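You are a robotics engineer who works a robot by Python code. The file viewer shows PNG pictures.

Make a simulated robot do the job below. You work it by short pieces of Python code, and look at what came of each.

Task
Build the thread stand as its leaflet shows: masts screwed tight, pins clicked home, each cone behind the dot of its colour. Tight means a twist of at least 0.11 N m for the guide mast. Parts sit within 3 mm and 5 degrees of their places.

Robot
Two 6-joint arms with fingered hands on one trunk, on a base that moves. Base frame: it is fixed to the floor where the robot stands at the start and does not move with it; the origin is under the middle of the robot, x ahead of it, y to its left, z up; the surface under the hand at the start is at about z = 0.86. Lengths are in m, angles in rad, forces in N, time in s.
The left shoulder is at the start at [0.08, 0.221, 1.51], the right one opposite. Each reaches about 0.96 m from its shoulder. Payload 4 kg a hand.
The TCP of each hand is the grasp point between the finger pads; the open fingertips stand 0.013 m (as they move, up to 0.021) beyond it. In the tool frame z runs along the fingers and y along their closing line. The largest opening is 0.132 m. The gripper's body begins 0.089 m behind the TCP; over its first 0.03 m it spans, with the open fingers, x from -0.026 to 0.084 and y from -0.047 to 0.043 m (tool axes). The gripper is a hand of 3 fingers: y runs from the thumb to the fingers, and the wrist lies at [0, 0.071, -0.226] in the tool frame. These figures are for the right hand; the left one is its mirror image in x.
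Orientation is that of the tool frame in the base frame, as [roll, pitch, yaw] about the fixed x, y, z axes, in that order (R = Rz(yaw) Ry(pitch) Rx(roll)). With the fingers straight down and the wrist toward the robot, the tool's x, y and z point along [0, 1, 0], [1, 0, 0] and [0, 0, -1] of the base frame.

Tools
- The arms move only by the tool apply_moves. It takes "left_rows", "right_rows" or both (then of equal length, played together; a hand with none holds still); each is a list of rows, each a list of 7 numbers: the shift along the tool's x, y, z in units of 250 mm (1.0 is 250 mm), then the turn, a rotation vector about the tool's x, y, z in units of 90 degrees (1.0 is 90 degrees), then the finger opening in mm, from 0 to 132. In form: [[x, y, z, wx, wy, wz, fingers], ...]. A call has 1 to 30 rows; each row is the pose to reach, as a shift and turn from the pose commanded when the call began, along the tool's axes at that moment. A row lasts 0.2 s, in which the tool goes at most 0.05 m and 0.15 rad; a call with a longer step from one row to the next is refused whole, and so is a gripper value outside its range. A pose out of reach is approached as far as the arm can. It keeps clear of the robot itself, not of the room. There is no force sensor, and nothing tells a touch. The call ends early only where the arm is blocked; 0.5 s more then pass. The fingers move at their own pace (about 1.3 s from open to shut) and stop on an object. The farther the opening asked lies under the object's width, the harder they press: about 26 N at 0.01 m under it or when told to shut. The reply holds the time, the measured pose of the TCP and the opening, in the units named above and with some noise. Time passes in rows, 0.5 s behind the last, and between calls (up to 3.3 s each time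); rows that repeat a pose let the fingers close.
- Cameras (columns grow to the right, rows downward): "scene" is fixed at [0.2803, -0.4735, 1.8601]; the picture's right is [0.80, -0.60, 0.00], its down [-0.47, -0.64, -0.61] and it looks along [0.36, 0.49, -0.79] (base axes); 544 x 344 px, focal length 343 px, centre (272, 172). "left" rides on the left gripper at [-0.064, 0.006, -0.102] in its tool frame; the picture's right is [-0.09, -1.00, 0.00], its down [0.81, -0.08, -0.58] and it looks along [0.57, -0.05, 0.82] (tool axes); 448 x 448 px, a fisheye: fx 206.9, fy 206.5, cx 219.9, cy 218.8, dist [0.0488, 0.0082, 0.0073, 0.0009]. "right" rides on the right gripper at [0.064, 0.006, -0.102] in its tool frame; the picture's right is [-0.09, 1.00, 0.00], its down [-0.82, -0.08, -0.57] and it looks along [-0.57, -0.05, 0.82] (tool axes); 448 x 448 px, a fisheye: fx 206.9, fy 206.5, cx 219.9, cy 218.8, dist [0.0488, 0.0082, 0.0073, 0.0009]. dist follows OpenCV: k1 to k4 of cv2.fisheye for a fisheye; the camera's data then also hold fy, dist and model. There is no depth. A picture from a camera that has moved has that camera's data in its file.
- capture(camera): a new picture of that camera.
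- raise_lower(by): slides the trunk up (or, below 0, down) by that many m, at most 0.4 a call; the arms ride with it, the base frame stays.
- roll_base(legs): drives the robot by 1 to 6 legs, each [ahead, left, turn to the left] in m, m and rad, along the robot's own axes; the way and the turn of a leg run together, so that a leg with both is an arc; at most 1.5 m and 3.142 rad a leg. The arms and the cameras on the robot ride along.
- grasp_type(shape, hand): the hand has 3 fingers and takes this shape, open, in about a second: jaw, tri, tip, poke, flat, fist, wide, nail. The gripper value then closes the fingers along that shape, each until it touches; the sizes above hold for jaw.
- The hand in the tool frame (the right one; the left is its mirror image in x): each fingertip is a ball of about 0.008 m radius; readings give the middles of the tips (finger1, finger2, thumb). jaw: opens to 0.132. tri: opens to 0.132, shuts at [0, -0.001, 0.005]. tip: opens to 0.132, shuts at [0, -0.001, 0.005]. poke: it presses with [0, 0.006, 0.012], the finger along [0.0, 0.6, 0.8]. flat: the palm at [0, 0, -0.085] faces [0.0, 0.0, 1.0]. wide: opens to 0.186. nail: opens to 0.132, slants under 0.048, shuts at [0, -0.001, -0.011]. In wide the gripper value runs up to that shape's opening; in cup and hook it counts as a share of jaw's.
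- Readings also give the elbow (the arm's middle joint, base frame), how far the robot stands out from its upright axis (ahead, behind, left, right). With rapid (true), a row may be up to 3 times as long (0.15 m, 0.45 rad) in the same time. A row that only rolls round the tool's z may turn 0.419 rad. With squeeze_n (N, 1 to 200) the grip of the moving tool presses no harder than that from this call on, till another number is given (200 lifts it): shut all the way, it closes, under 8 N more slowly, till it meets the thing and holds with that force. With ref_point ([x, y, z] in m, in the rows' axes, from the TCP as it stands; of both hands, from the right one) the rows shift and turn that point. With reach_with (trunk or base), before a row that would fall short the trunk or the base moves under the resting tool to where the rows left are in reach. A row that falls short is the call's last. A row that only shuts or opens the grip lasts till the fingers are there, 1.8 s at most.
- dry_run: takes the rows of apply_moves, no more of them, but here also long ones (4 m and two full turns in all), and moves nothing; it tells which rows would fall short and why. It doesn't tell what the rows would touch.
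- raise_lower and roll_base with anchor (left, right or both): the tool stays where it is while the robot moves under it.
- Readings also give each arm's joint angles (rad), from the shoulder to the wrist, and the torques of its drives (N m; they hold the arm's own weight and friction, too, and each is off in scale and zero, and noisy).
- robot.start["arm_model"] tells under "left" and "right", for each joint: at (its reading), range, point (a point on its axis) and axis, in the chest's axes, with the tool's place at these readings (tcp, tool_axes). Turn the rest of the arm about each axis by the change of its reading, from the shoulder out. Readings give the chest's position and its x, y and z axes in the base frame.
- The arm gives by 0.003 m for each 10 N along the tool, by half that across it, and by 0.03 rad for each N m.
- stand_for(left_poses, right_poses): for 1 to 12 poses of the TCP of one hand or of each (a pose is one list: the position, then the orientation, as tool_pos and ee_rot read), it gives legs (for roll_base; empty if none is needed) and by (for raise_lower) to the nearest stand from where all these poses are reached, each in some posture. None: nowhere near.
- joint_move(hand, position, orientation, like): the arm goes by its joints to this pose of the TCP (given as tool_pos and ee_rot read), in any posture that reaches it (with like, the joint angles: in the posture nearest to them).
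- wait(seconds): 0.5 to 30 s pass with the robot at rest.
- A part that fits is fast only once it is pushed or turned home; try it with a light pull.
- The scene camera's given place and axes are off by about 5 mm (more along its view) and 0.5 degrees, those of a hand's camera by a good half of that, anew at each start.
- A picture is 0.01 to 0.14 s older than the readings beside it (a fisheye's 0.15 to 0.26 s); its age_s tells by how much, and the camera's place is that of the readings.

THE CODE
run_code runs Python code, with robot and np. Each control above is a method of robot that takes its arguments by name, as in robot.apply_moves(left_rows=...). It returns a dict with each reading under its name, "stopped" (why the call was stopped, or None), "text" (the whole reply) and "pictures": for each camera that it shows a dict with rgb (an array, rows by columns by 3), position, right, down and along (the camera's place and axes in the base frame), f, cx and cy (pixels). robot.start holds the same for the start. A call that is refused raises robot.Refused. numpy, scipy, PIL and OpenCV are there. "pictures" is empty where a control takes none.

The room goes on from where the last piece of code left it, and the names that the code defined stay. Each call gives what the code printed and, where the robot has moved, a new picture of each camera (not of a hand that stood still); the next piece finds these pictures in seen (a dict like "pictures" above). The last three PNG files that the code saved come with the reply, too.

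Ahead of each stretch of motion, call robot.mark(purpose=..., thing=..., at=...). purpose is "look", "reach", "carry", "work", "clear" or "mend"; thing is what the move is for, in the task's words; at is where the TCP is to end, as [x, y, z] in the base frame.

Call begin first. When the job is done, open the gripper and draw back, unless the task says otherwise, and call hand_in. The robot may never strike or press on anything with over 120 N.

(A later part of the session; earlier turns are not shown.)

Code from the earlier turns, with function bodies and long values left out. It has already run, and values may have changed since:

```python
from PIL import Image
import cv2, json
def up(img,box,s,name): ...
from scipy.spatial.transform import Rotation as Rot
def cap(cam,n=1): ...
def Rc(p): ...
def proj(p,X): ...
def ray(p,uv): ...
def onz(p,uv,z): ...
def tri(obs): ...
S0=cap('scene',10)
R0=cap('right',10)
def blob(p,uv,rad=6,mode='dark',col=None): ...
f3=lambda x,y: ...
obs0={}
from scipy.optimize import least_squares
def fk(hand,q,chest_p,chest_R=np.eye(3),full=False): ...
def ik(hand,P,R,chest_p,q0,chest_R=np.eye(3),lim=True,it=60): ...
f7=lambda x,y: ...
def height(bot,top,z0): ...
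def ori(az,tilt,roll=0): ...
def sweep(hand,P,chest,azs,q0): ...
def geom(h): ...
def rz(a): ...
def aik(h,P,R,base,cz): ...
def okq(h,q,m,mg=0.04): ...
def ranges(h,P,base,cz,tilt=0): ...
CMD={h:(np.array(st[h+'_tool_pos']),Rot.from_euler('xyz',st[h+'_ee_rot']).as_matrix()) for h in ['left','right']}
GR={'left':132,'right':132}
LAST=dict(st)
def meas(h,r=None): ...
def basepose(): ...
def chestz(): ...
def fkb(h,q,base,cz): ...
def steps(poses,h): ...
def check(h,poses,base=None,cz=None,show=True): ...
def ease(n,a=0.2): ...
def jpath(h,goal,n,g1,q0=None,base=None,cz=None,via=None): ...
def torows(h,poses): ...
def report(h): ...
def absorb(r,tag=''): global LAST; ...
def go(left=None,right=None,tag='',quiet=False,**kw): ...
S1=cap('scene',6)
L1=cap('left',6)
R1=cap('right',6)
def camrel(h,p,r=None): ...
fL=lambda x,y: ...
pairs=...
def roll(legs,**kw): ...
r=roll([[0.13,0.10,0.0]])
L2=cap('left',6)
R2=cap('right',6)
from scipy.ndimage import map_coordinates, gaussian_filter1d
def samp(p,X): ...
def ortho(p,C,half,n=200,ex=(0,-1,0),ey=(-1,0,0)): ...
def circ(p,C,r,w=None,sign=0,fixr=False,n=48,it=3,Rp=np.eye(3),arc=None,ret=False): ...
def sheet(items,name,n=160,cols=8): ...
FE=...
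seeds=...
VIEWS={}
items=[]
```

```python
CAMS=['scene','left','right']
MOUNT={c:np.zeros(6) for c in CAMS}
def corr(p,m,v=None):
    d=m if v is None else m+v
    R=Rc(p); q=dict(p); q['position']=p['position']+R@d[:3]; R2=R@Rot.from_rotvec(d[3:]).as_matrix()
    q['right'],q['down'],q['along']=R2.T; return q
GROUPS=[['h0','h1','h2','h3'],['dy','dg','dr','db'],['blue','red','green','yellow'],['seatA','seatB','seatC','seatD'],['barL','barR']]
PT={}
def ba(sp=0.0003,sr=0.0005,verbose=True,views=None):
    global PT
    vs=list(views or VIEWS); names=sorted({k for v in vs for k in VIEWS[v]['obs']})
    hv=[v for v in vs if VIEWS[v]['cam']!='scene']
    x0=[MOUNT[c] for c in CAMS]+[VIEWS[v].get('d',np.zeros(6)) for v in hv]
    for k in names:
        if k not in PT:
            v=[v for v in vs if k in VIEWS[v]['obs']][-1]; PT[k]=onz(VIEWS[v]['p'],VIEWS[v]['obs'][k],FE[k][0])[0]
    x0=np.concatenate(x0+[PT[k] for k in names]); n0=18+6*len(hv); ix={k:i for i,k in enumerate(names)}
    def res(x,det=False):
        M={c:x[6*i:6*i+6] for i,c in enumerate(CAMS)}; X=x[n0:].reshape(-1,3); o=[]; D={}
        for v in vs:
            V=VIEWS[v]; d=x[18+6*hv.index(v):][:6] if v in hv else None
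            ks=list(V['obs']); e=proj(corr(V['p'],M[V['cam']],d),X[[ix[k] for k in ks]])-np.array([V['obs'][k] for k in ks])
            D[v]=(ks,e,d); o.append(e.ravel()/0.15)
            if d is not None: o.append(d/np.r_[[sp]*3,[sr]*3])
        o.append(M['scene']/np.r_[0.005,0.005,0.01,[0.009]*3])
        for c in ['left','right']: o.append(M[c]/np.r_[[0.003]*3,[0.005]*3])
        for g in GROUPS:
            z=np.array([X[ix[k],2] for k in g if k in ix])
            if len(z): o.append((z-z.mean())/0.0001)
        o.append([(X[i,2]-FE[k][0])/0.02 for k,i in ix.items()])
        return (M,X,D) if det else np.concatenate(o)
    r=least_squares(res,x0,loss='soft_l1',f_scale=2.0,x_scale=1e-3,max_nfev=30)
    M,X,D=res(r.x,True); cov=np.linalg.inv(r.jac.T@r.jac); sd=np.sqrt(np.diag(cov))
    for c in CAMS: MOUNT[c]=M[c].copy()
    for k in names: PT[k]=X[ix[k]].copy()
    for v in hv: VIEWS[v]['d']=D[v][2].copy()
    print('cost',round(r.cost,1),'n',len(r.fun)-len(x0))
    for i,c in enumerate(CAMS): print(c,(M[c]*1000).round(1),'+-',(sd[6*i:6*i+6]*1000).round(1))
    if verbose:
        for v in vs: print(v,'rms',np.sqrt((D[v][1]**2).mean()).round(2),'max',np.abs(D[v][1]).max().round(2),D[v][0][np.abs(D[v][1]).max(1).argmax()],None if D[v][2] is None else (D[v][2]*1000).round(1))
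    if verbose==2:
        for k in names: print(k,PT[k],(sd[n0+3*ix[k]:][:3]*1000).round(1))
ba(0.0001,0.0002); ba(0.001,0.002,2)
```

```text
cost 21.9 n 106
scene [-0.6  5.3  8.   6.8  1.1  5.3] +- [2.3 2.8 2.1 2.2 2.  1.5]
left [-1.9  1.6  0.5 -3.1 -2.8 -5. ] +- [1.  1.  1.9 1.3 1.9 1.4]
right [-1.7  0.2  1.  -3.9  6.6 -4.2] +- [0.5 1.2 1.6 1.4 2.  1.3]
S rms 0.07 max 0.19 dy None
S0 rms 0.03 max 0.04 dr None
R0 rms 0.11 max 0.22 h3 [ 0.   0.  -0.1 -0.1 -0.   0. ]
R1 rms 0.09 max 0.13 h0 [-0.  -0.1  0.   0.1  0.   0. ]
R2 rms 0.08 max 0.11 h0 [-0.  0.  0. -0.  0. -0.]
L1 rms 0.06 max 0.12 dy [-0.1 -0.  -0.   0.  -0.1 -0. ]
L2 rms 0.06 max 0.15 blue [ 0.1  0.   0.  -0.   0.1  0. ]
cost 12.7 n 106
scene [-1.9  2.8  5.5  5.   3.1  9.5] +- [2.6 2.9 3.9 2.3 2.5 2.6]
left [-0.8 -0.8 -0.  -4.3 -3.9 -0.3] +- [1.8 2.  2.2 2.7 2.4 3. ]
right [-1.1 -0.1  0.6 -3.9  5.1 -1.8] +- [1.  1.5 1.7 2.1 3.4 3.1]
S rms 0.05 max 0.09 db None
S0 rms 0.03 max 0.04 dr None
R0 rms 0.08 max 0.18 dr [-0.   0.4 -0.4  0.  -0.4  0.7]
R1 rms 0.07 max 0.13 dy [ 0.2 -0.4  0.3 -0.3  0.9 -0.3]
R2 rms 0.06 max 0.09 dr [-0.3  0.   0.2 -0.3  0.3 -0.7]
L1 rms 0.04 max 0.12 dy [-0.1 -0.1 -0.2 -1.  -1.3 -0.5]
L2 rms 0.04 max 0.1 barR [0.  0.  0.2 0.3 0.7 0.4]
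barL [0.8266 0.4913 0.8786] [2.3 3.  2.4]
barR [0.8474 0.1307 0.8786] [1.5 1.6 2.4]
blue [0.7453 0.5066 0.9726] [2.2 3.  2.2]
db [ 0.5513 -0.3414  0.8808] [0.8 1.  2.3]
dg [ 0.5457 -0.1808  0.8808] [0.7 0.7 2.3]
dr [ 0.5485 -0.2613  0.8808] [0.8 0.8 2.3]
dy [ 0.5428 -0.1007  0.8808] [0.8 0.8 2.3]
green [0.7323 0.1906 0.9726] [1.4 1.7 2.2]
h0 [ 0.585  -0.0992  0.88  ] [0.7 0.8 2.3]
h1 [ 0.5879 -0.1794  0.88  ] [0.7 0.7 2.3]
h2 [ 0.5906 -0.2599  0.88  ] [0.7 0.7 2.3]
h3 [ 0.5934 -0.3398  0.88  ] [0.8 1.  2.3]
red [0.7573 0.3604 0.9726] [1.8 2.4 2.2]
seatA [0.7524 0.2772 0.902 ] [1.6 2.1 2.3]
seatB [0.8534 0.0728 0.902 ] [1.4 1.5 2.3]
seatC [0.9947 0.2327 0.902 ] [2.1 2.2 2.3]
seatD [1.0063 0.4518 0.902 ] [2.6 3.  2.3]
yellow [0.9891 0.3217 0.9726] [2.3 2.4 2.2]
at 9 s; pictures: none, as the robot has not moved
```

```python
ba(0.0002,0.0004,2)
def _orth(R):
    u,_,vt=np.linalg.svd(R); return u@vt
RM={'left':_orth(np.array([[-0.0922,0.8145,0.5728],[-0.9957,-0.0754,-0.053],[0,-0.5752,0.818]])),'right':_orth(np.array([[-0.0922,-0.8145,-0.5728],[0.9957,-0.0754,-0.053],[0,-0.5752,0.818]]))}
TM={'left':np.array([-0.064,0.006,-0.102]),'right':np.array([0.064,0.006,-0.102])}
def tcp_of(h,p):
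    R=Rc(p)@RM[h].T; return p['position']-R@TM[h],R
def cc(p,cam): return corr(p,MOUNT[cam])
def vv(n):
    V=VIEWS[n]; return corr(V['p'],MOUNT[V['cam']],V.get('d'))
for h,p in (('left',L2),('right',R2)):
    P,R=tcp_of(h,p); print(h,P,meas(h)[0],CMD[h][0],Rot.from_matrix(R@CMD[h][1].T).as_rotvec())
def vslice(p,C,z0,z1,half=0.02,res=0.0002):
    """picture resampled on the upright plane through C that faces the camera"""
    d=np.array(C[:2])-p['position'][:2]; d/=np.linalg.norm(d); e=np.array([d[1],-d[0],0])
    s=np.arange(-half,half+1e-9,res); z=np.arange(z1,z0,-res)
    X=np.array([C[0],C[1],0])+s[None,:,None]*e+z[:,None,None]*np.array([0,0,1.])
    uv=proj(p,X.reshape(-1,3)).astype(np.float32).reshape(len(z),len(s),2)
    im=cv2.remap(p['rgb'],uv[...,0],uv[...,1],cv2.INTER_CUBIC)
    return im,s,z,e
def annot(im,s,z,r=None):
    im=im.copy(); n=len(s)//2
    im[::4,n]=(255,0,255)
    if r is not None:
        for q in (-r,r): im[::6,np.argmin(abs(s-q))]=(0,255,255)
    for zz in np.arange(np.ceil(z[-1]*100),z[0]*100):
        i=int(np.argmin(abs(z-zz/100))); im[i,:10]=(255,0,0); cv2.putText(im,f"{zz/100:.2f}",(10,i+4),0,0.35,(255,0,0),1)
    return im
for k in ['m1tip','m2tip','m1top','m2top']:
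    print(k,*tri([(vv('S'),f7(*pairs[k][0])),(vv('L1'),fL(*pairs[k][1]))]))
ims=[]
for C in [(0.919,0.187),(0.912,0.088)]:
    for n in ['S','L1','L2']:
        im,s,z,e=vslice(vv(n),C,0.85,1.1,0.025,0.00025); ims.append(annot(im,s,z,0.008))
Image.fromarray(np.hstack(ims)).save('a.png')
ims=[]
for C,ns in [((0.6545,-0.0365),['S','R0','R2','L1']),((0.667,-0.3975),['S','R0','R1'])]:
    for n in ns:
        im,s,z,e=vslice(vv(n),C,0.865,0.905,0.012,0.0001); ims.append(annot(im,s,z,0.004))
Image.fromarray(np.hstack(ims)).save('b.png')
```

```text
cost 18.8 n 106
scene [-0.9  4.4  7.6  6.1  1.7  6.6] +- [2.4 2.8 2.3 2.2 2.1 1.8]
left [-1.3  1.1  0.5 -3.5 -3.3 -3.5] +- [1.2 1.2 1.9 1.6 1.9 1.8]
right [-1.6  0.1  0.8 -4.3  6.4 -4.1] +- [0.5 1.2 1.6 1.5 2.3 1.8]
S rms 0.06 max 0.14 dy None
S0 rms 0.03 max 0.04 dr None
R0 rms 0.1 max 0.18 dr [ 0.   0.1 -0.2 -0.2 -0.1  0.1]
R1 rms 0.08 max 0.13 h0 [ 0.  -0.2  0.1  0.2  0.1 -0. ]
R2 rms 0.07 max 0.1 h1 [-0.   0.   0.  -0.   0.  -0.1]
L1 rms 0.05 max 0.14 dy [-0.1 -0.  -0.1 -0.  -0.3 -0.1]
L2 rms 0.05 max 0.12 barR [0.1 0.  0.1 0.  0.3 0.1]
barL [0.824  0.4904 0.8795] [1.3 1.4 2.1]
barR [0.846  0.1307 0.8795] [0.8 0.8 2.1]
blue [0.7427 0.5055 0.9732] [1.3 1.3 2. ]
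db [ 0.5519 -0.3411  0.8815] [0.3 0.3 2. ]
dg [ 0.546  -0.181   0.8815] [0.2 0.2 2. ]
dr [ 0.5489 -0.2611  0.8815] [0.3 0.3 2. ]
dy [ 0.543  -0.1013  0.8815] [0.3 0.3 2. ]
green [0.7308 0.19   0.9732] [0.8 0.8 2. ]
h0 [ 0.585  -0.0996  0.8808] [0.3 0.3 2. ]
h1 [ 0.588  -0.1795  0.8808] [0.2 0.2 2. ]
h2 [ 0.5909 -0.2597  0.8807] [0.2 0.3 2. ]
h3 [ 0.5939 -0.3394  0.8807] [0.3 0.3 2. ]
red [0.7551 0.3595 0.9732] [1.  1.1 2. ]
seatA [0.7506 0.2764 0.9029] [0.9 1.  2. ]
seatB [0.8521 0.0729 0.9029] [0.7 0.8 2. ]
seatC [0.9926 0.2329 0.9029] [1.1 1.1 2. ]
seatD [1.0035 0.4517 0.9029] [1.3 1.4 2. ]
yellow [0.9867 0.3218 0.9732] [1.1 1.2 2. ]
left [0.8751 0.2537 1.1809] [0.875  0.2534 1.1816] [0.8797 0.2611 1.18  ] [ 0.0016 -0.0011 -0.0011]
right [ 0.5989 -0.2023  0.9524] [ 0.5997 -0.2037  0.9507] [ 0.6059 -0.1978  0.95  ] [ 0.0001  0.0001 -0.0016]
m1tip [0.9195 0.1881 1.0687] [array([ 0.04, -0.04]), array([-0.11,  0.12])]
m2tip [0.9117 0.0885 1.0701] [array([-0.26,  0.23]), array([ 0.68, -0.6 ])]
m1top [0.9189 0.1881 1.0536] [array([ 0.02, -0.02]), array([-0.06,  0.06])]
m2top [0.9114 0.0882 1.0542] [array([ 0.18, -0.15]), array([-0.45,  0.39])]
at 9 s; pictures: a.png, b.png
```

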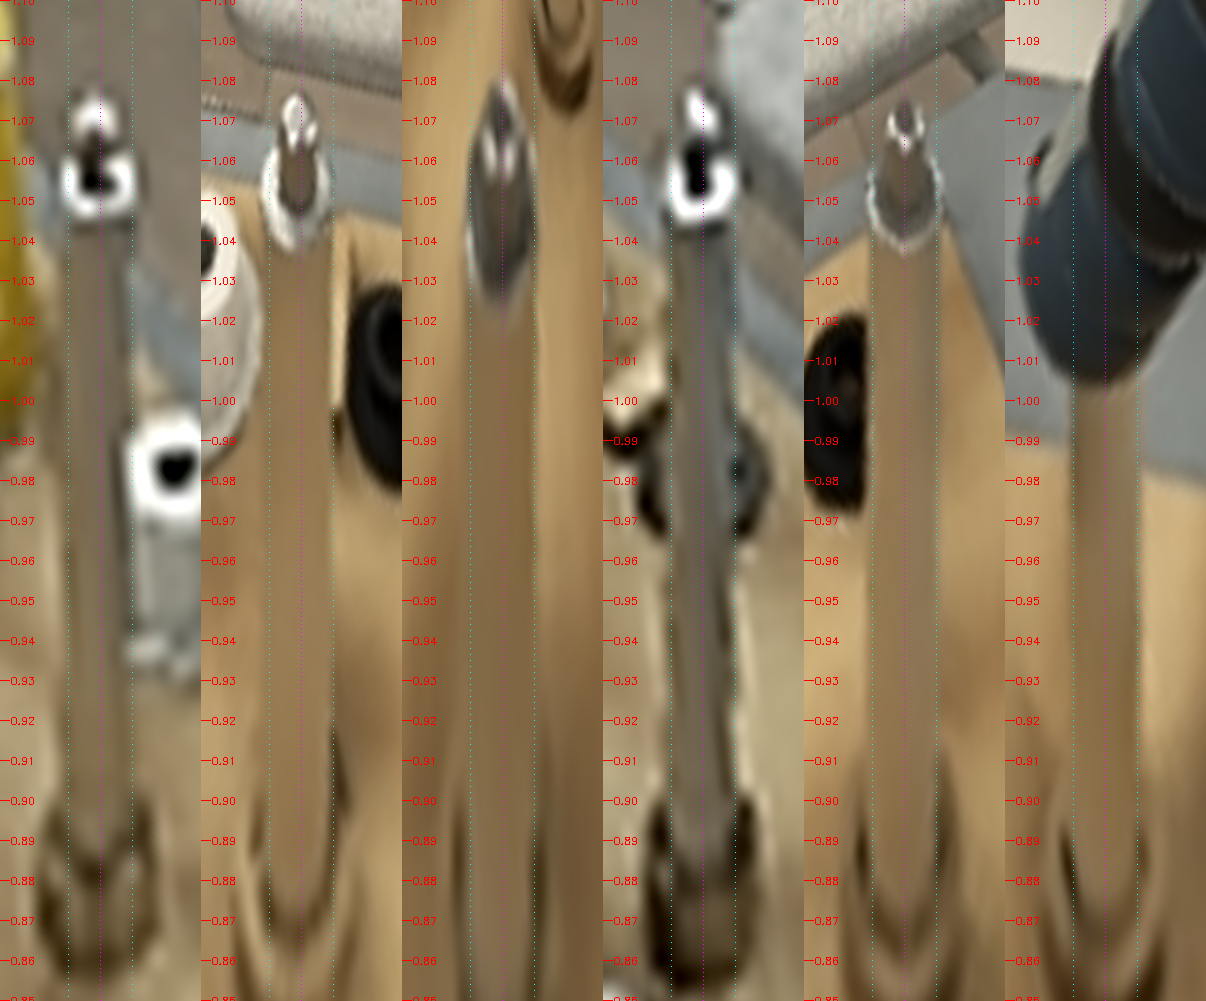

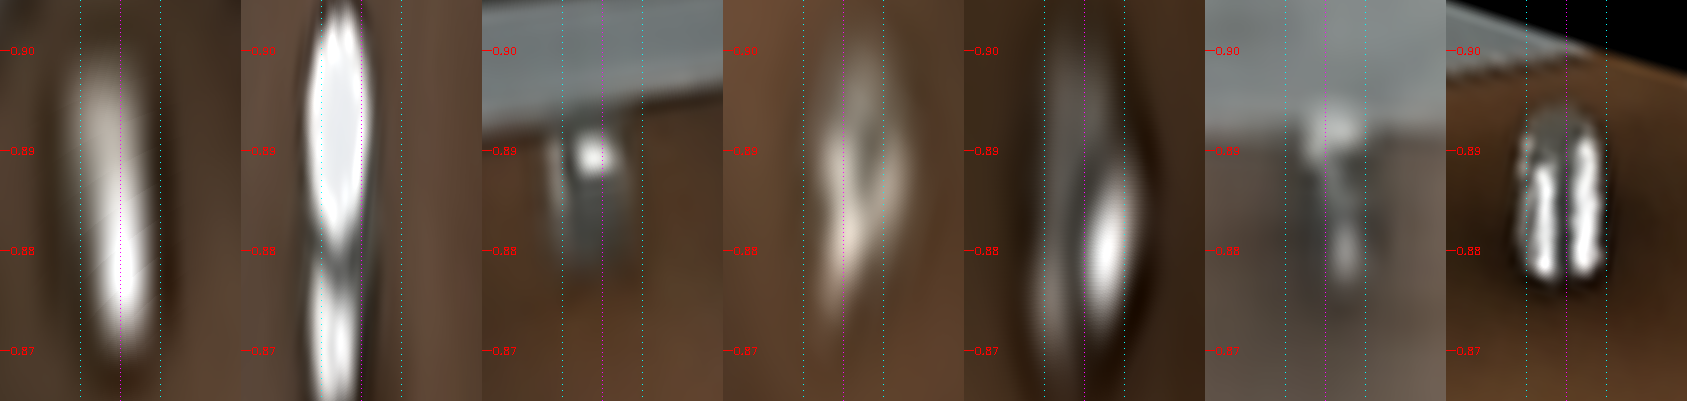

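```python
def sync(h,p):
    CMD[h]=tcp_of(h,p)
def line(h,P1,R1,g1=None,v=0.035,w=0.11,n=None,start=None,a=0.25):
    P0,R0_,g0=start or (*CMD[h],GR[h]); P1=np.array(P1,float); g1=g0 if g1 is None else g1
    rv=Rot.from_matrix(R1@R0_.T).as_rotvec()
    n=n or max(1,int(np.ceil(1.2*max(np.linalg.norm(P1-P0)/v,np.linalg.norm(rv)/w))))
    return [(P0+(P1-P0)*s,Rot.from_rotvec(rv*s).as_matrix()@R0_,g0+(g1-g0)*s) for s in (ease(n,a) if n>2 else np.arange(1,n+1)/n)]
def look(h,name,n=4):
    p=cap(h,n); p['raw']=dict(p); P,R=tcp_of(h,p); p['tcp']=(P,R); PIC[name]=p
    print(name,'tcp',P,'off cmd mm',((P-CMD[h][0])*1000).round(1),'mrad',(Rot.from_matrix(R@CMD[h][1].T).as_rotvec()*1000).round(1),'| reading-cam',((meas(h)[0]-P)*1000).round(1))
    return p
PIC={}
sync('left',L2); sync('right',R2)
M1=np.array([0.9183,0.1882]); Rg=ori(57,0)
Pg=np.r_[M1,1.015]-0.0022*Rg[:,1]
path=line('left',Pg+[0,0,0.08],Rg,60)
check('left',path+line('left',Pg,Rg,start=path[-1]),show=False)
print(robot.dry_run(left_rows=torows('left',path+line('left',Pg,Rg,start=path[-1])))['text'])
robot.mark(purpose='reach',thing='first mast',at=Pg.tolist())
go(path,tag='premast1'); L3=look('left','L3')
up(L3['rgb'],(0,0,448,448),3,'a.png')
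```

```text
left rows 11 bad 0 max step [0.032  0.0991]
every row is in reach
left fingertips at the last pose, as now bent (base frame): [[0.865, 0.238, 1.01], [0.852, 0.218, 1.01], [0.983, 0.147, 1.011]]
left meas [0.9205 0.1869 1.0951] err mm [ 0.4 -0.1  0.1] rot err mrad [ 0.3 -3.3 -0.2] grip 0.0577 q [-0.14  0.87  0.    0.88  0.3  -1.11  2.66] tq [-1.6, 32.02, -0.98, 7.13, -0.2, 0.29, -0.21]
t 11.5 chest [0.1333, 0.0993, 1.51]
L3 tcp [0.9203 0.1853 1.0948] off cmd mm [ 0.2 -1.7 -0.2] mrad [-0.7 -3.4 -1.4] | reading-cam [0.2 1.6 0.3]
at 12 s; pictures: scene, left, a.png
```

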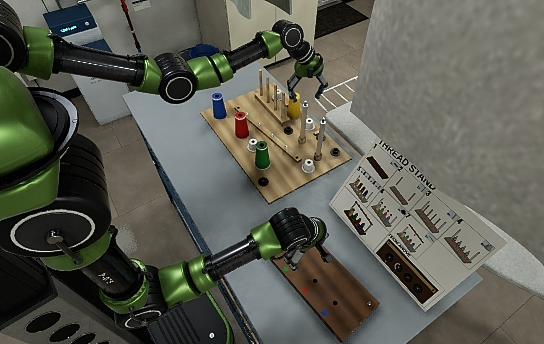

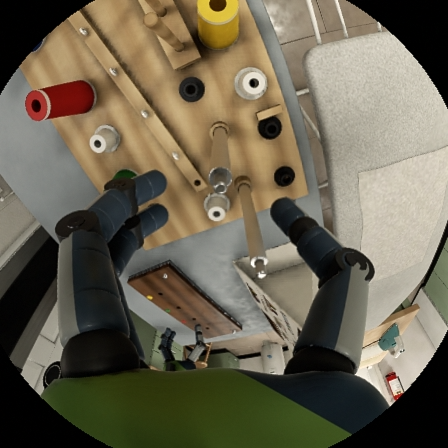

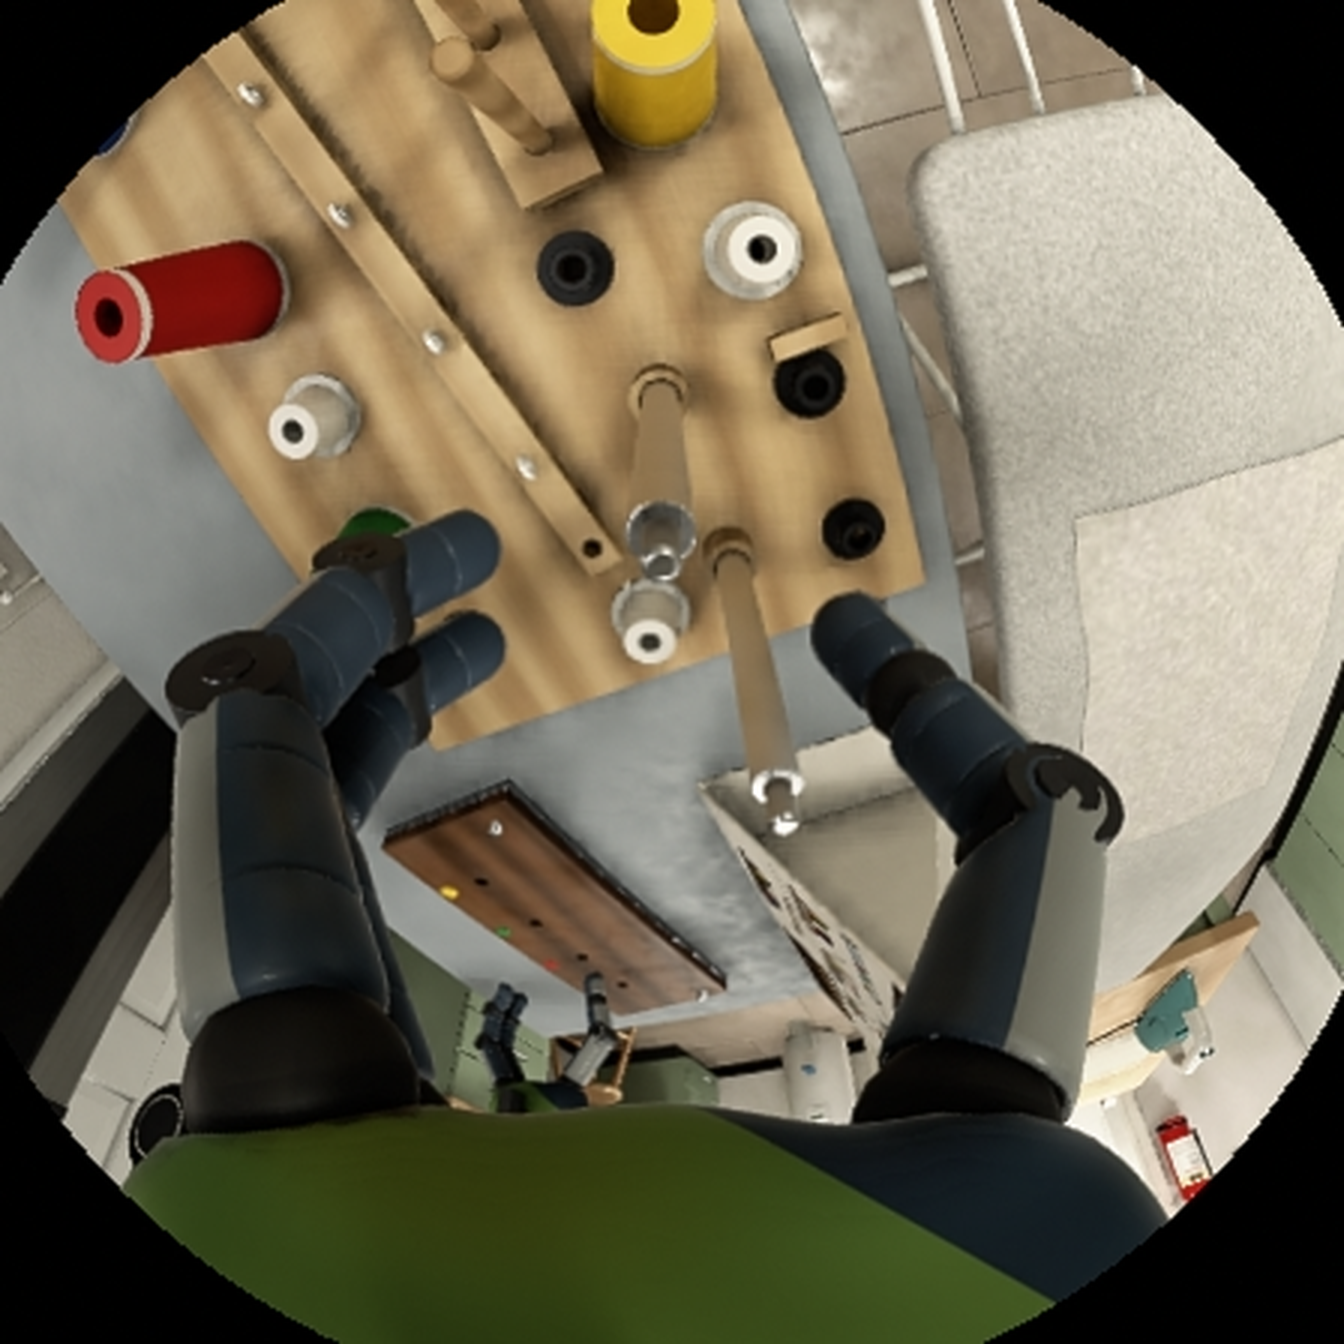

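```python
def addview(name,p,cam,keys,show=None,maxd=1.5):
    q=cc(p,cam); ob={}; items=[]
    for k in keys:
        z,r_,sg=FE[k]; f=circ(q,PT[k],r_,sign=sg)
        if f is None: print('fail',k); continue
        d=np.linalg.norm(f['uv']-proj(q,PT[k])[0])
        items.append((f"{k} {f['r']*1000:.1f} d{d:.1f}",q,f))
        if d<maxd and abs(f['r']-r_)<0.0012: ob[k]=f['uv']
        else: print('reject',k,round(d,2),f['r'])
    VIEWS[name]=dict(p=p,cam=cam,obs=ob)
    if show: sheet(items,show,cols=10)
for k in FE:
    z,r_,sg=FE[k]; FE[k]=(PT[k][2],{'h':0.0065,'d':0.008}.get(k[0],0.0063 if k[:4]=='seat' else 0.0056 if k[:3]=='bar' else 0.008),sg)
addview('L3',L3,'left',['red','seatA','seatB','seatC','barR','h0','h1','h2','h3','dy'],'a.png')
ba(0.0002,0.0004)
def draw(p,circles=(),pts=(),box=(0,0,448,448),s=3,name='a.png',lines=()):
    x0,y0,x1,y1=box; im=np.array(Image.fromarray(p['rgb']).crop(box).resize(((x1-x0)*s,(y1-y0)*s),Image.BICUBIC))
    T=lambda X:(((proj(p,X)+.5-[x0,y0])*s-.5)*16).round().astype(np.int32)
    a=np.linspace(0,2*np.pi,25)[:-1]
    for c in circles:
        C,r=c[:2]; Rp=c[2] if len(c)>2 else np.eye(3)
        for u in T(np.array(C)+r*np.stack([np.cos(a),np.sin(a)],1)@Rp[:,:2].T): cv2.circle(im,tuple(map(int,u)),12,(0,255,255),-1,cv2.LINE_AA,4)
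    for X in pts:
        u=T(X)[0]; cv2.circle(im,tuple(map(int,u)),30,(255,0,255),-1,cv2.LINE_AA,4)
    for A,B in lines:
        for u in T(np.linspace(A,B,30)): cv2.circle(im,tuple(map(int,u)),12,(255,0,255),-1,cv2.LINE_AA,4)
    if name: Image.fromarray(im).save(name)
    return im
def ball(p,C,r):
    d=np.array(C)-p['position']; d/=np.linalg.norm(d); a=np.cross(d,[0.3,0.5,0.8]); a/=np.linalg.norm(a)
    return (C,r,np.array([a,np.cross(d,a),d]).T)
q=vv('L3'); P,R=L3['tcp']
tips=[P+R@np.array(t) for t in LAST['left_fingertips']]; print(LAST['left_fingertips'])
draw(q,[(np.r_[M1,1.053],0.008),(np.r_[M1,0.885],0.008),((0.9118,0.088,1.053),0.008),((0.9118,0.088,0.885),0.008)]+[ball(q,t,0.008) for t in tips],[np.r_[M1,1.071],(0.9118,0.088,1.071)],box=(130,110,310,290),s=7,name='b.png')
```

```text
reject red 2.0 0.008069101800194255
reject seatA 1.9 0.006290421600847133
reject seatC 2.14 0.006319506604711413
reject barR 1.72 0.005520721391552669
cost 25.5 n 118
scene [-2.1  2.5  6.6  6.1  3.6  8.1] +- [2.3 2.7 1.9 2.1 2.  1.7]
left [-0.4  1.9 -2.3 -3.5 -2.5 -0.9] +- [0.9 1.  1.5 1.4 1.3 1.4]
right [-1.6  2.1 -1.8 -5.   5.6 -3. ] +- [0.5 1.  1.4 1.5 2.2 1.7]
S rms 0.06 max 0.11 dy None
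S0 rms 0.05 max 0.06 dr None
R0 rms 0.1 max 0.18 dr [ 0.   0.1 -0.1 -0.2 -0.1  0.1]
R1 rms 0.08 max 0.14 dy [ 0.  -0.1  0.1  0.1  0.1 -0. ]
R2 rms 0.06 max 0.11 h1 [-0.  -0.  -0.   0.   0.  -0.1]
L1 rms 0.06 max 0.16 dy [-0.3 -0.  -0.1 -0.  -0.6 -0.1]
L2 rms 0.06 max 0.12 barR [ 0.2  0.1  0.1 -0.1  0.4  0.1]
L3 rms 0.13 max 0.23 h0 [ 0.  -0.1  0.   0.1  0.1 -0.1]
[[-0.0121, 0.0381, 0.005], [0.0116, 0.0379, 0.0048], [-0.0001, -0.036, 0.004]]
at 12 s; pictures: a.png, b.png
```

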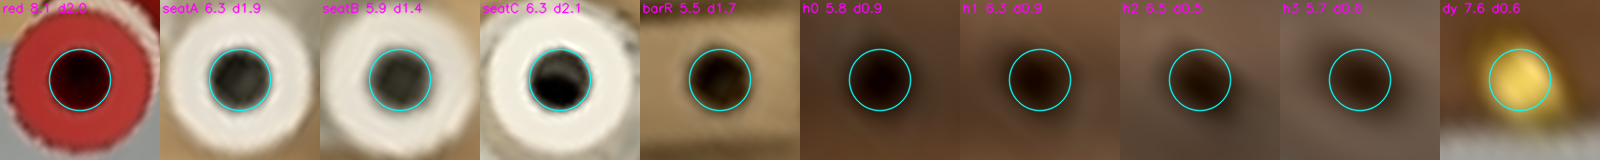

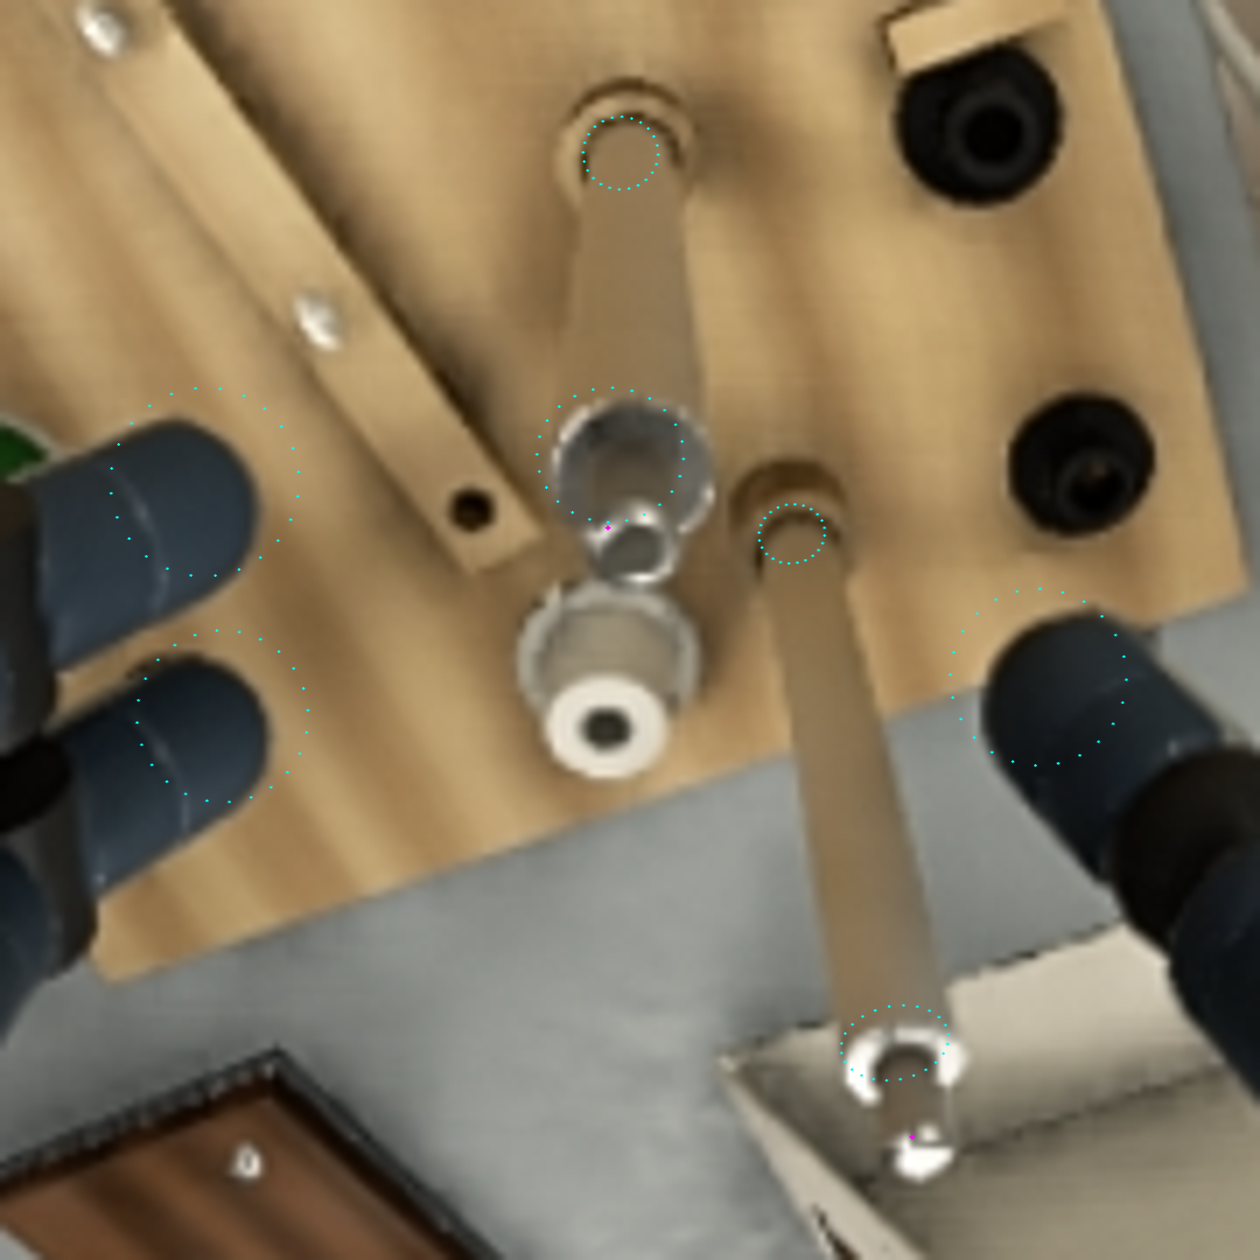

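```python
addview('L3',L3,'left',['red','seatA','seatB','seatC','barR','h0','h1','h2','h3','dy'],None,maxd=4)
ba(0.0002,0.0004); ba(0.001,0.002)
ba(0.0004,0.0008,2)
g7=lambda x,y:(np.array([x,y])+.5)/7-.5+np.array([130,110])
for nm,ob in {'m1top':[('L1',fL(1196,238)),('L2',f3(855,529)),('L3',g7(633,472)),('S',f7(807,352))],'m1tip':[('L1',fL(1213,205)),('L3',g7(632,549)),('S',f7(810,328))],
              'm2top':[('L1',fL(1520,494)),('L3',g7(906,1066)),('S',f7(931,471))],'m2tip':[('L1',fL(1548,482)),('L3',g7(923,1157)),('S',f7(938,443))],
              'cup1':[('L1',fL(1093,445)),('L3',g7(627,157))],'cup2':[('L1',fL(1292,593)),('L3',g7(792,535))]}.items():
    print(nm,*tri([(vv(n),u) for n,u in ob]))
```

```text
reject h3 0.14 0.005007595786781561
cost 27.9 n 124
scene [-2.4  2.   5.7  6.1  4.   8.7] +- [2.2 2.6 1.9 2.1 2.  1.6]
left [ 0.   2.2 -3.3 -3.1 -2.9 -0.2] +- [0.8 1.  1.5 1.4 1.2 1.4]
right [-1.5  2.5 -2.5 -5.1  5.4 -2.9] +- [0.5 1.  1.4 1.5 2.2 1.7]
S rms 0.06 max 0.16 seatC None
S0 rms 0.05 max 0.07 dr None
R0 rms 0.11 max 0.18 dr [ 0.   0.1 -0.1 -0.2 -0.1  0.1]
R1 rms 0.08 max 0.13 h0 [ 0.  -0.1  0.1  0.1  0.1 -0. ]
R2 rms 0.06 max 0.11 h1 [-0.1 -0.  -0.   0.  -0.  -0.1]
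L1 rms 0.06 max 0.16 dy [-0.3  0.  -0.  -0.1 -0.6 -0. ]
L2 rms 0.07 max 0.16 seatA [ 0.3  0.1  0.1 -0.1  0.4  0.2]
L3 rms 0.11 max 0.31 h0 [-0.  -0.1 -0.1  0.2  0.1 -0.2]
cost 17.2 n 124
scene [-2.4  2.2  6.6  5.   4.2 10.4] +- [2.5 2.8 3.3 2.2 2.3 2.3]
left [ 0.4  0.1 -0.8 -3.7 -3.7  0.8] +- [1.3 1.6 2.  2.2 2.  2.6]
right [-1.2  1.  -0.5 -4.   4.7 -1.2] +- [1.  1.3 1.6 2.1 3.3 3. ]
S rms 0.05 max 0.1 seatC None
S0 rms 0.04 max 0.05 dr None
R0 rms 0.09 max 0.19 dr [ 0.   0.5 -0.4  0.1 -0.3  0.9]
R1 rms 0.07 max 0.13 dy [ 0.1 -0.3  0.3 -0.4  0.7 -0.4]
R2 rms 0.06 max 0.09 dr [-0.3 -0.1  0.  -0.3  0.3 -0.7]
L1 rms 0.04 max 0.12 dy [-0.2 -0.1 -0.1 -1.1 -1.6 -0.1]
L2 rms 0.05 max 0.14 seatC [0.2 0.4 0.4 0.1 0.5 0.8]
L3 rms 0.1 max 0.26 h0 [ 0.1 -0.3 -0.4  0.4  0.4 -0.6]
cost 21.7 n 124
scene [-2.5  2.1  6.6  5.4  4.4  9.9] +- [2.3 2.7 2.3 2.2 2.1 1.8]
left [ 0.5  1.1 -1.7 -3.5 -3.6  0.8] +- [0.9 1.2 1.7 1.7 1.4 1.8]
right [-1.3  1.6 -1.3 -4.8  4.9 -1.9] +- [0.7 1.1 1.5 1.6 2.6 2.3]
S rms 0.05 max 0.13 seatC None
S0 rms 0.04 max 0.05 dr None
R0 rms 0.1 max 0.19 dr [ 0.   0.2 -0.2 -0.3 -0.2  0.3]
R1 rms 0.07 max 0.13 dy [ 0.1 -0.1  0.2  0.2  0.3 -0.1]
R2 rms 0.06 max 0.1 dr [-0.2 -0.1 -0.   0.   0.  -0.2]
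L1 rms 0.05 max 0.15 dy [-0.3 -0.  -0.1 -0.4 -0.9  0. ]
L2 rms 0.06 max 0.13 seatA [ 0.3  0.2  0.3 -0.1  0.5  0.5]
L3 rms 0.1 max 0.28 h0 [-0.  -0.2 -0.2  0.3  0.2 -0.5]
barL [0.8268 0.4883 0.8822] [1.2 1.3 1.7]
barR [0.847  0.1291 0.8822] [0.7 0.7 1.7]
blue [0.7456 0.5039 0.9755] [1.2 1.2 1.7]
db [ 0.5515 -0.341   0.8841] [0.4 0.5 1.7]
dg [ 0.546  -0.181   0.8842] [0.3 0.3 1.7]
dr [ 0.5488 -0.2611  0.8842] [0.4 0.4 1.7]
dy [ 0.5432 -0.1012  0.8841] [0.4 0.4 1.7]
green [0.7323 0.1889 0.9755] [0.7 0.7 1.7]
h0 [ 0.5852 -0.0997  0.8834] [0.3 0.3 1.7]
h1 [ 0.588  -0.1796  0.8835] [0.3 0.3 1.7]
h2 [ 0.5907 -0.2597  0.8834] [0.3 0.4 1.7]
h3 [ 0.5935 -0.3394  0.8834] [0.4 0.4 1.7]
red [0.7574 0.3581 0.9755] [1.  0.9 1.7]
seatA [0.7525 0.275  0.9054] [0.8 0.8 1.7]
seatB [0.853  0.0714 0.9054] [0.6 0.7 1.7]
seatC [0.9942 0.2305 0.9054] [0.9 1.  1.7]
seatD [1.0058 0.449  0.9054] [1.3 1.3 1.7]
yellow [0.9886 0.3194 0.9755] [1.1 1.  1.7]
m1top [0.921  0.1862 1.0553] [array([ 0.12, -0.23]), array([-0.81,  0.07]), array([0.07, 0.49]), array([0.18, 0.02])]
m1tip [0.9205 0.1859 1.0715] [array([0.13, 0.21]), array([-0.24, -0.26]), array([ 0.04, -0.06])]
m2top [0.9129 0.0865 1.0559] [array([-0.56,  0.07]), array([-0.29,  0.21]), array([ 0.26, -0.08])]
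m2tip [0.9128 0.0866 1.0726] [array([ 0.93, -0.68]), array([-0.49, -0.22]), array([-0.19,  0.21])]
cup1 [0.9207 0.1868 0.8875] [array([-0.33, -0.03]), array([0.34, 0.27])]
cup2 [0.913  0.0891 0.8875] [array([-0.13,  0.  ]), array([0.12, 0.09])]
at 12 s; pictures: none, as the robot has not moved
```

```python
sync('left',L3)
M1=np.array([0.9208,0.1861]); Pg=np.r_[M1,1.018]-0.0022*Rg[:,1]
path=line('left',Pg,Rg,40,v=0.02)+[(Pg,Rg,40),(Pg,Rg,0)]
go(path,tag='grip mast1',squeeze_n=22); L4=look('left','L4'); print(LAST['left_fingertips'])
q=cc(L4,'left'); P,R=L4['tcp']
tips=[P+R@np.array(t) for t in LAST['left_fingertips']]
draw(q,[(np.r_[M1,1.0555],0.008),(np.r_[M1,0.8875],0.008)]+[ball(q,t,0.008) for t in tips],[np.r_[M1,1.0715]],box=(130,110,310,330),s=6,name='b.png')
```

```text
left meas [0.924  0.1858 1.0186] err mm [1.4 0.9 0.6] rot err mrad [ 1.4  2.2 -3.2] grip 0.0098 q [-0.14  0.92  0.    0.56  0.36 -0.87  2.56] tq [-1.5, 33.41, -1.02, 7.88, -0.05, 0.51, -0.2]
t 15.7 chest [0.1338, 0.0993, 1.51]
L4 tcp [0.9252 0.1858 1.0176] off cmd mm [ 2.6  0.9 -0.4] mrad [ 3.8  2.  -1. ] | reading-cam [-1.2  0.   1. ]
[[-0.0121, 0.0099, 0.0046], [0.0122, 0.0102, 0.0045], [-0.0006, -0.0123, 0.0021]]
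at 16 s; pictures: scene, left, b.png
```

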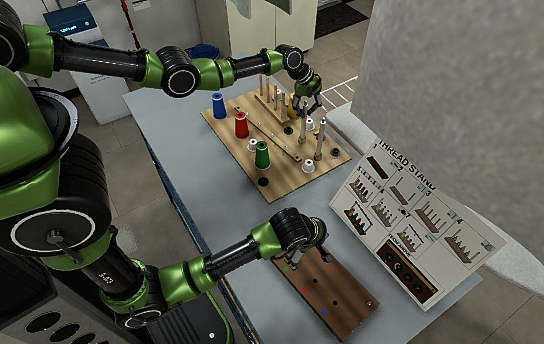

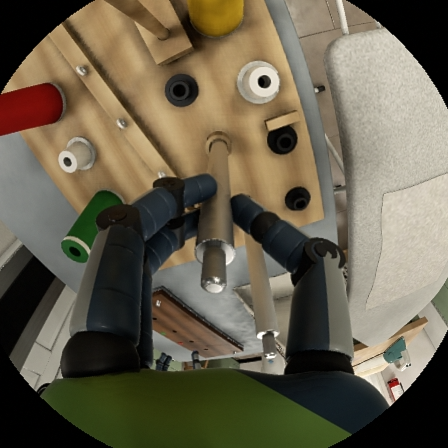

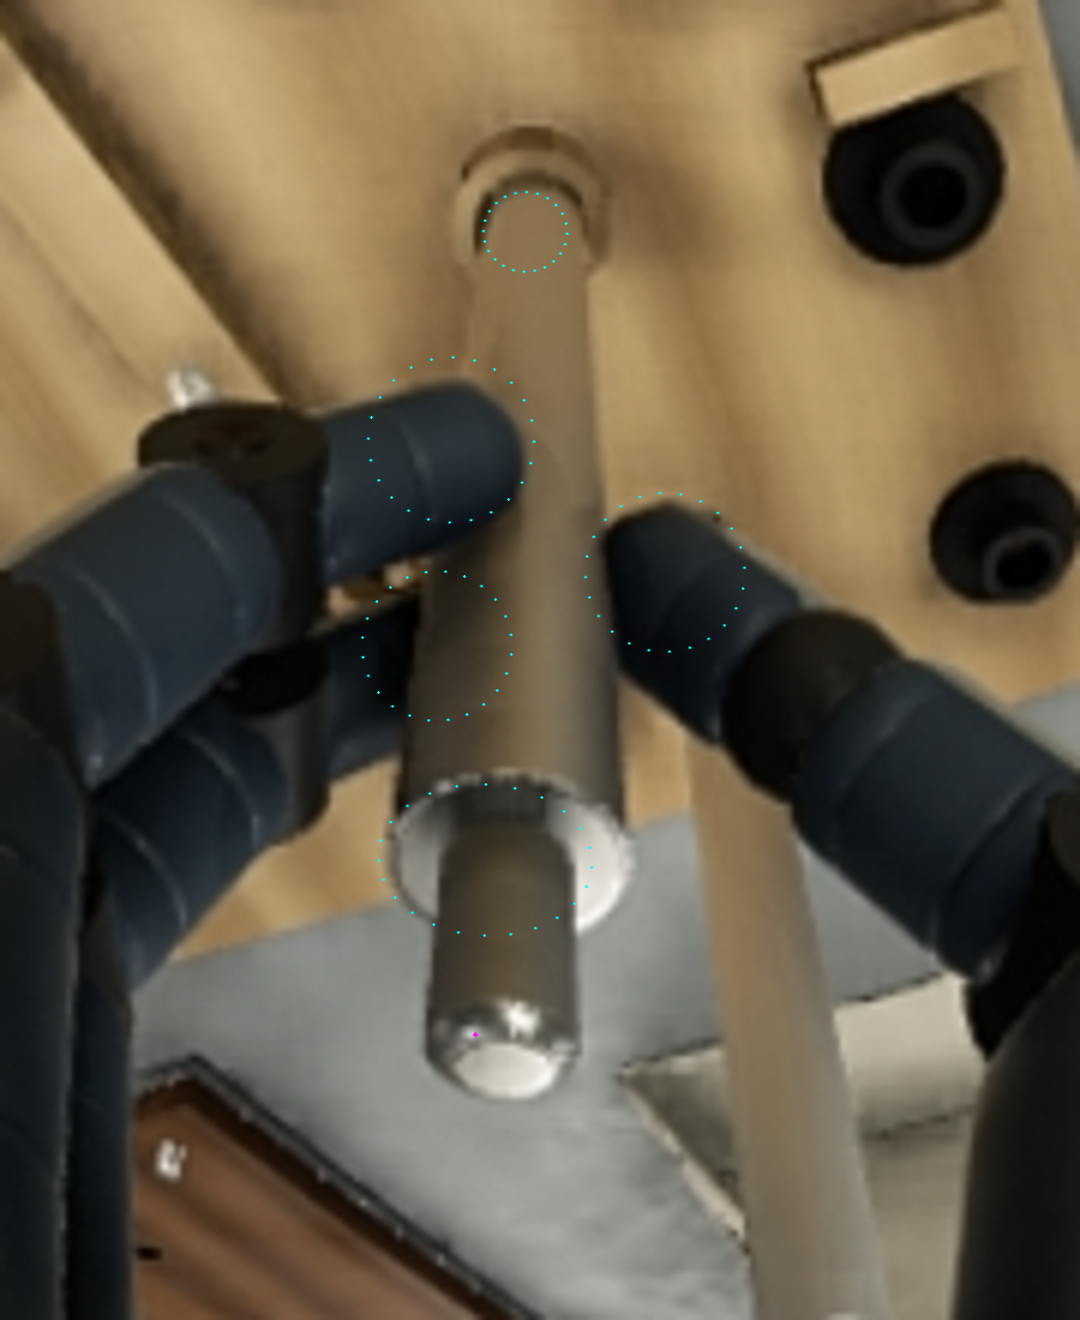

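```python
def trunk(by,anchor=None):
    c0=chestz(); r=robot.raise_lower(by=by,**({'anchor':anchor} if anchor else {})); absorb(r,'trunk'); dz=chestz()-c0
    for h in CMD:
        if anchor not in (h,'both'): CMD[h]=(CMD[h][0]+[0,0,dz],CMD[h][1])
    print('stopped',r['stopped'],'chest',LAST['chest position'],'t',r['clock']); report('left'); report('right')
robot.mark(purpose='carry',thing='first mast',at=[0.654,-0.038,1.04])
trunk(0.07,'right')
L5=look('left','L5'); R5=look('right','R5'); S5=cap('scene',4); print(LAST['left_fingertips'])
addview('L4',L4,'left',['seatA','seatC','h0','dy'],None,maxd=4)
addview('L5',L5,'left',['red','seatA','seatC','h0','dy'],None,maxd=4)
addview('R5',R5,'right',['h0','h1','h2','dr','dy'],None,maxd=4)
ba(0.0005,0.001)
up(L5['rgb'],(130,110,310,330),6,'b.png')
```

```text
stopped None chest [0.1331, 0.0996, 1.5802] t 17.3
left meas [0.924  0.186  1.0884] err mm [1.4 1.1 0.2] rot err mrad [ 0.3  0.5 -3.2] grip 0.0096 q [-0.14  0.92  0.    0.56  0.36 -0.86  2.56] tq [-0.35, 34.64, -0.76, 7.1, -0.02, 0.34, -0.28]
right meas [ 0.6019 -0.2027  0.9509] err mm [ 3.  -0.4 -1.5] rot err mrad [ 2.9  2.4 -0.6] grip 0.0756 q [ 0.24 -0.14  0.    1.74  0.2  -0.93  2.84] tq [-0.55, 9.44, 2.01, 6.1, -0.02, 0.27, -0.26]
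L5 tcp [0.9239 0.1857 1.0873] off cmd mm [ 1.3  0.8 -0.9] mrad [ 0.2  1.  -0.7] | reading-cam [0.1 0.3 1.1]
R5 tcp [ 0.5993 -0.2016  0.9513] off cmd mm [ 0.4  0.7 -1.1] mrad [ 3.2  2.1 -0.2] | reading-cam [ 2.6 -1.1 -0.4]
[[-0.0121, 0.0112, 0.0057], [0.012, 0.0104, 0.0054], [-0.0004, -0.0118, 0.0028]]
reject dy 0.61 0.005184625677332666
cost 37.3 n 150
scene [-3.   2.2  5.7  5.3  4.3  9.4] +- [2.3 2.7 2.3 2.2 2.1 1.8]
left [-0.6  0.1 -0.8 -3.6 -2.8  0.7] +- [0.9 1.2 1.7 1.8 1.4 1.8]
right [-1.4  0.6 -0.6 -4.6  5.6 -2.5] +- [0.7 1.1 1.4 1.7 2.7 2.3]
S rms 0.05 max 0.11 seatC None
S0 rms 0.05 max 0.06 dr None
R0 rms 0.1 max 0.22 dr [ 0.1  0.2 -0.3 -0.3 -0.2  0.5]
R1 rms 0.08 max 0.16 dy [ 0.2  0.   0.4 -0.   0.4 -0.2]
R2 rms 0.06 max 0.11 h2 [-0.2  0.3  0.4 -0.4  0.  -0.3]
L1 rms 0.05 max 0.15 dy [-0.3  0.1 -0.4 -0.3 -1.1 -0.2]
L2 rms 0.06 max 0.2 seatC [ 0.3  0.2 -0.   0.2  0.4  0.2]
L3 rms 0.1 max 0.27 h0 [ 0.5 -0.5 -1.2  0.8  0.7 -0.4]
L4 rms 0.18 max 0.48 dy [-0.6  0.3  0.7 -0.6 -1.1  0.7]
L5 rms 0.1 max 0.2 h0 [ 0.1 -0.2  0.7 -0.2  0.8 -0.2]
R5 rms 0.05 max 0.1 h1 [-0.1 -0.6 -0.5  0.5 -0.1 -0.1]
at 17 s; pictures: scene, left, b.png
```

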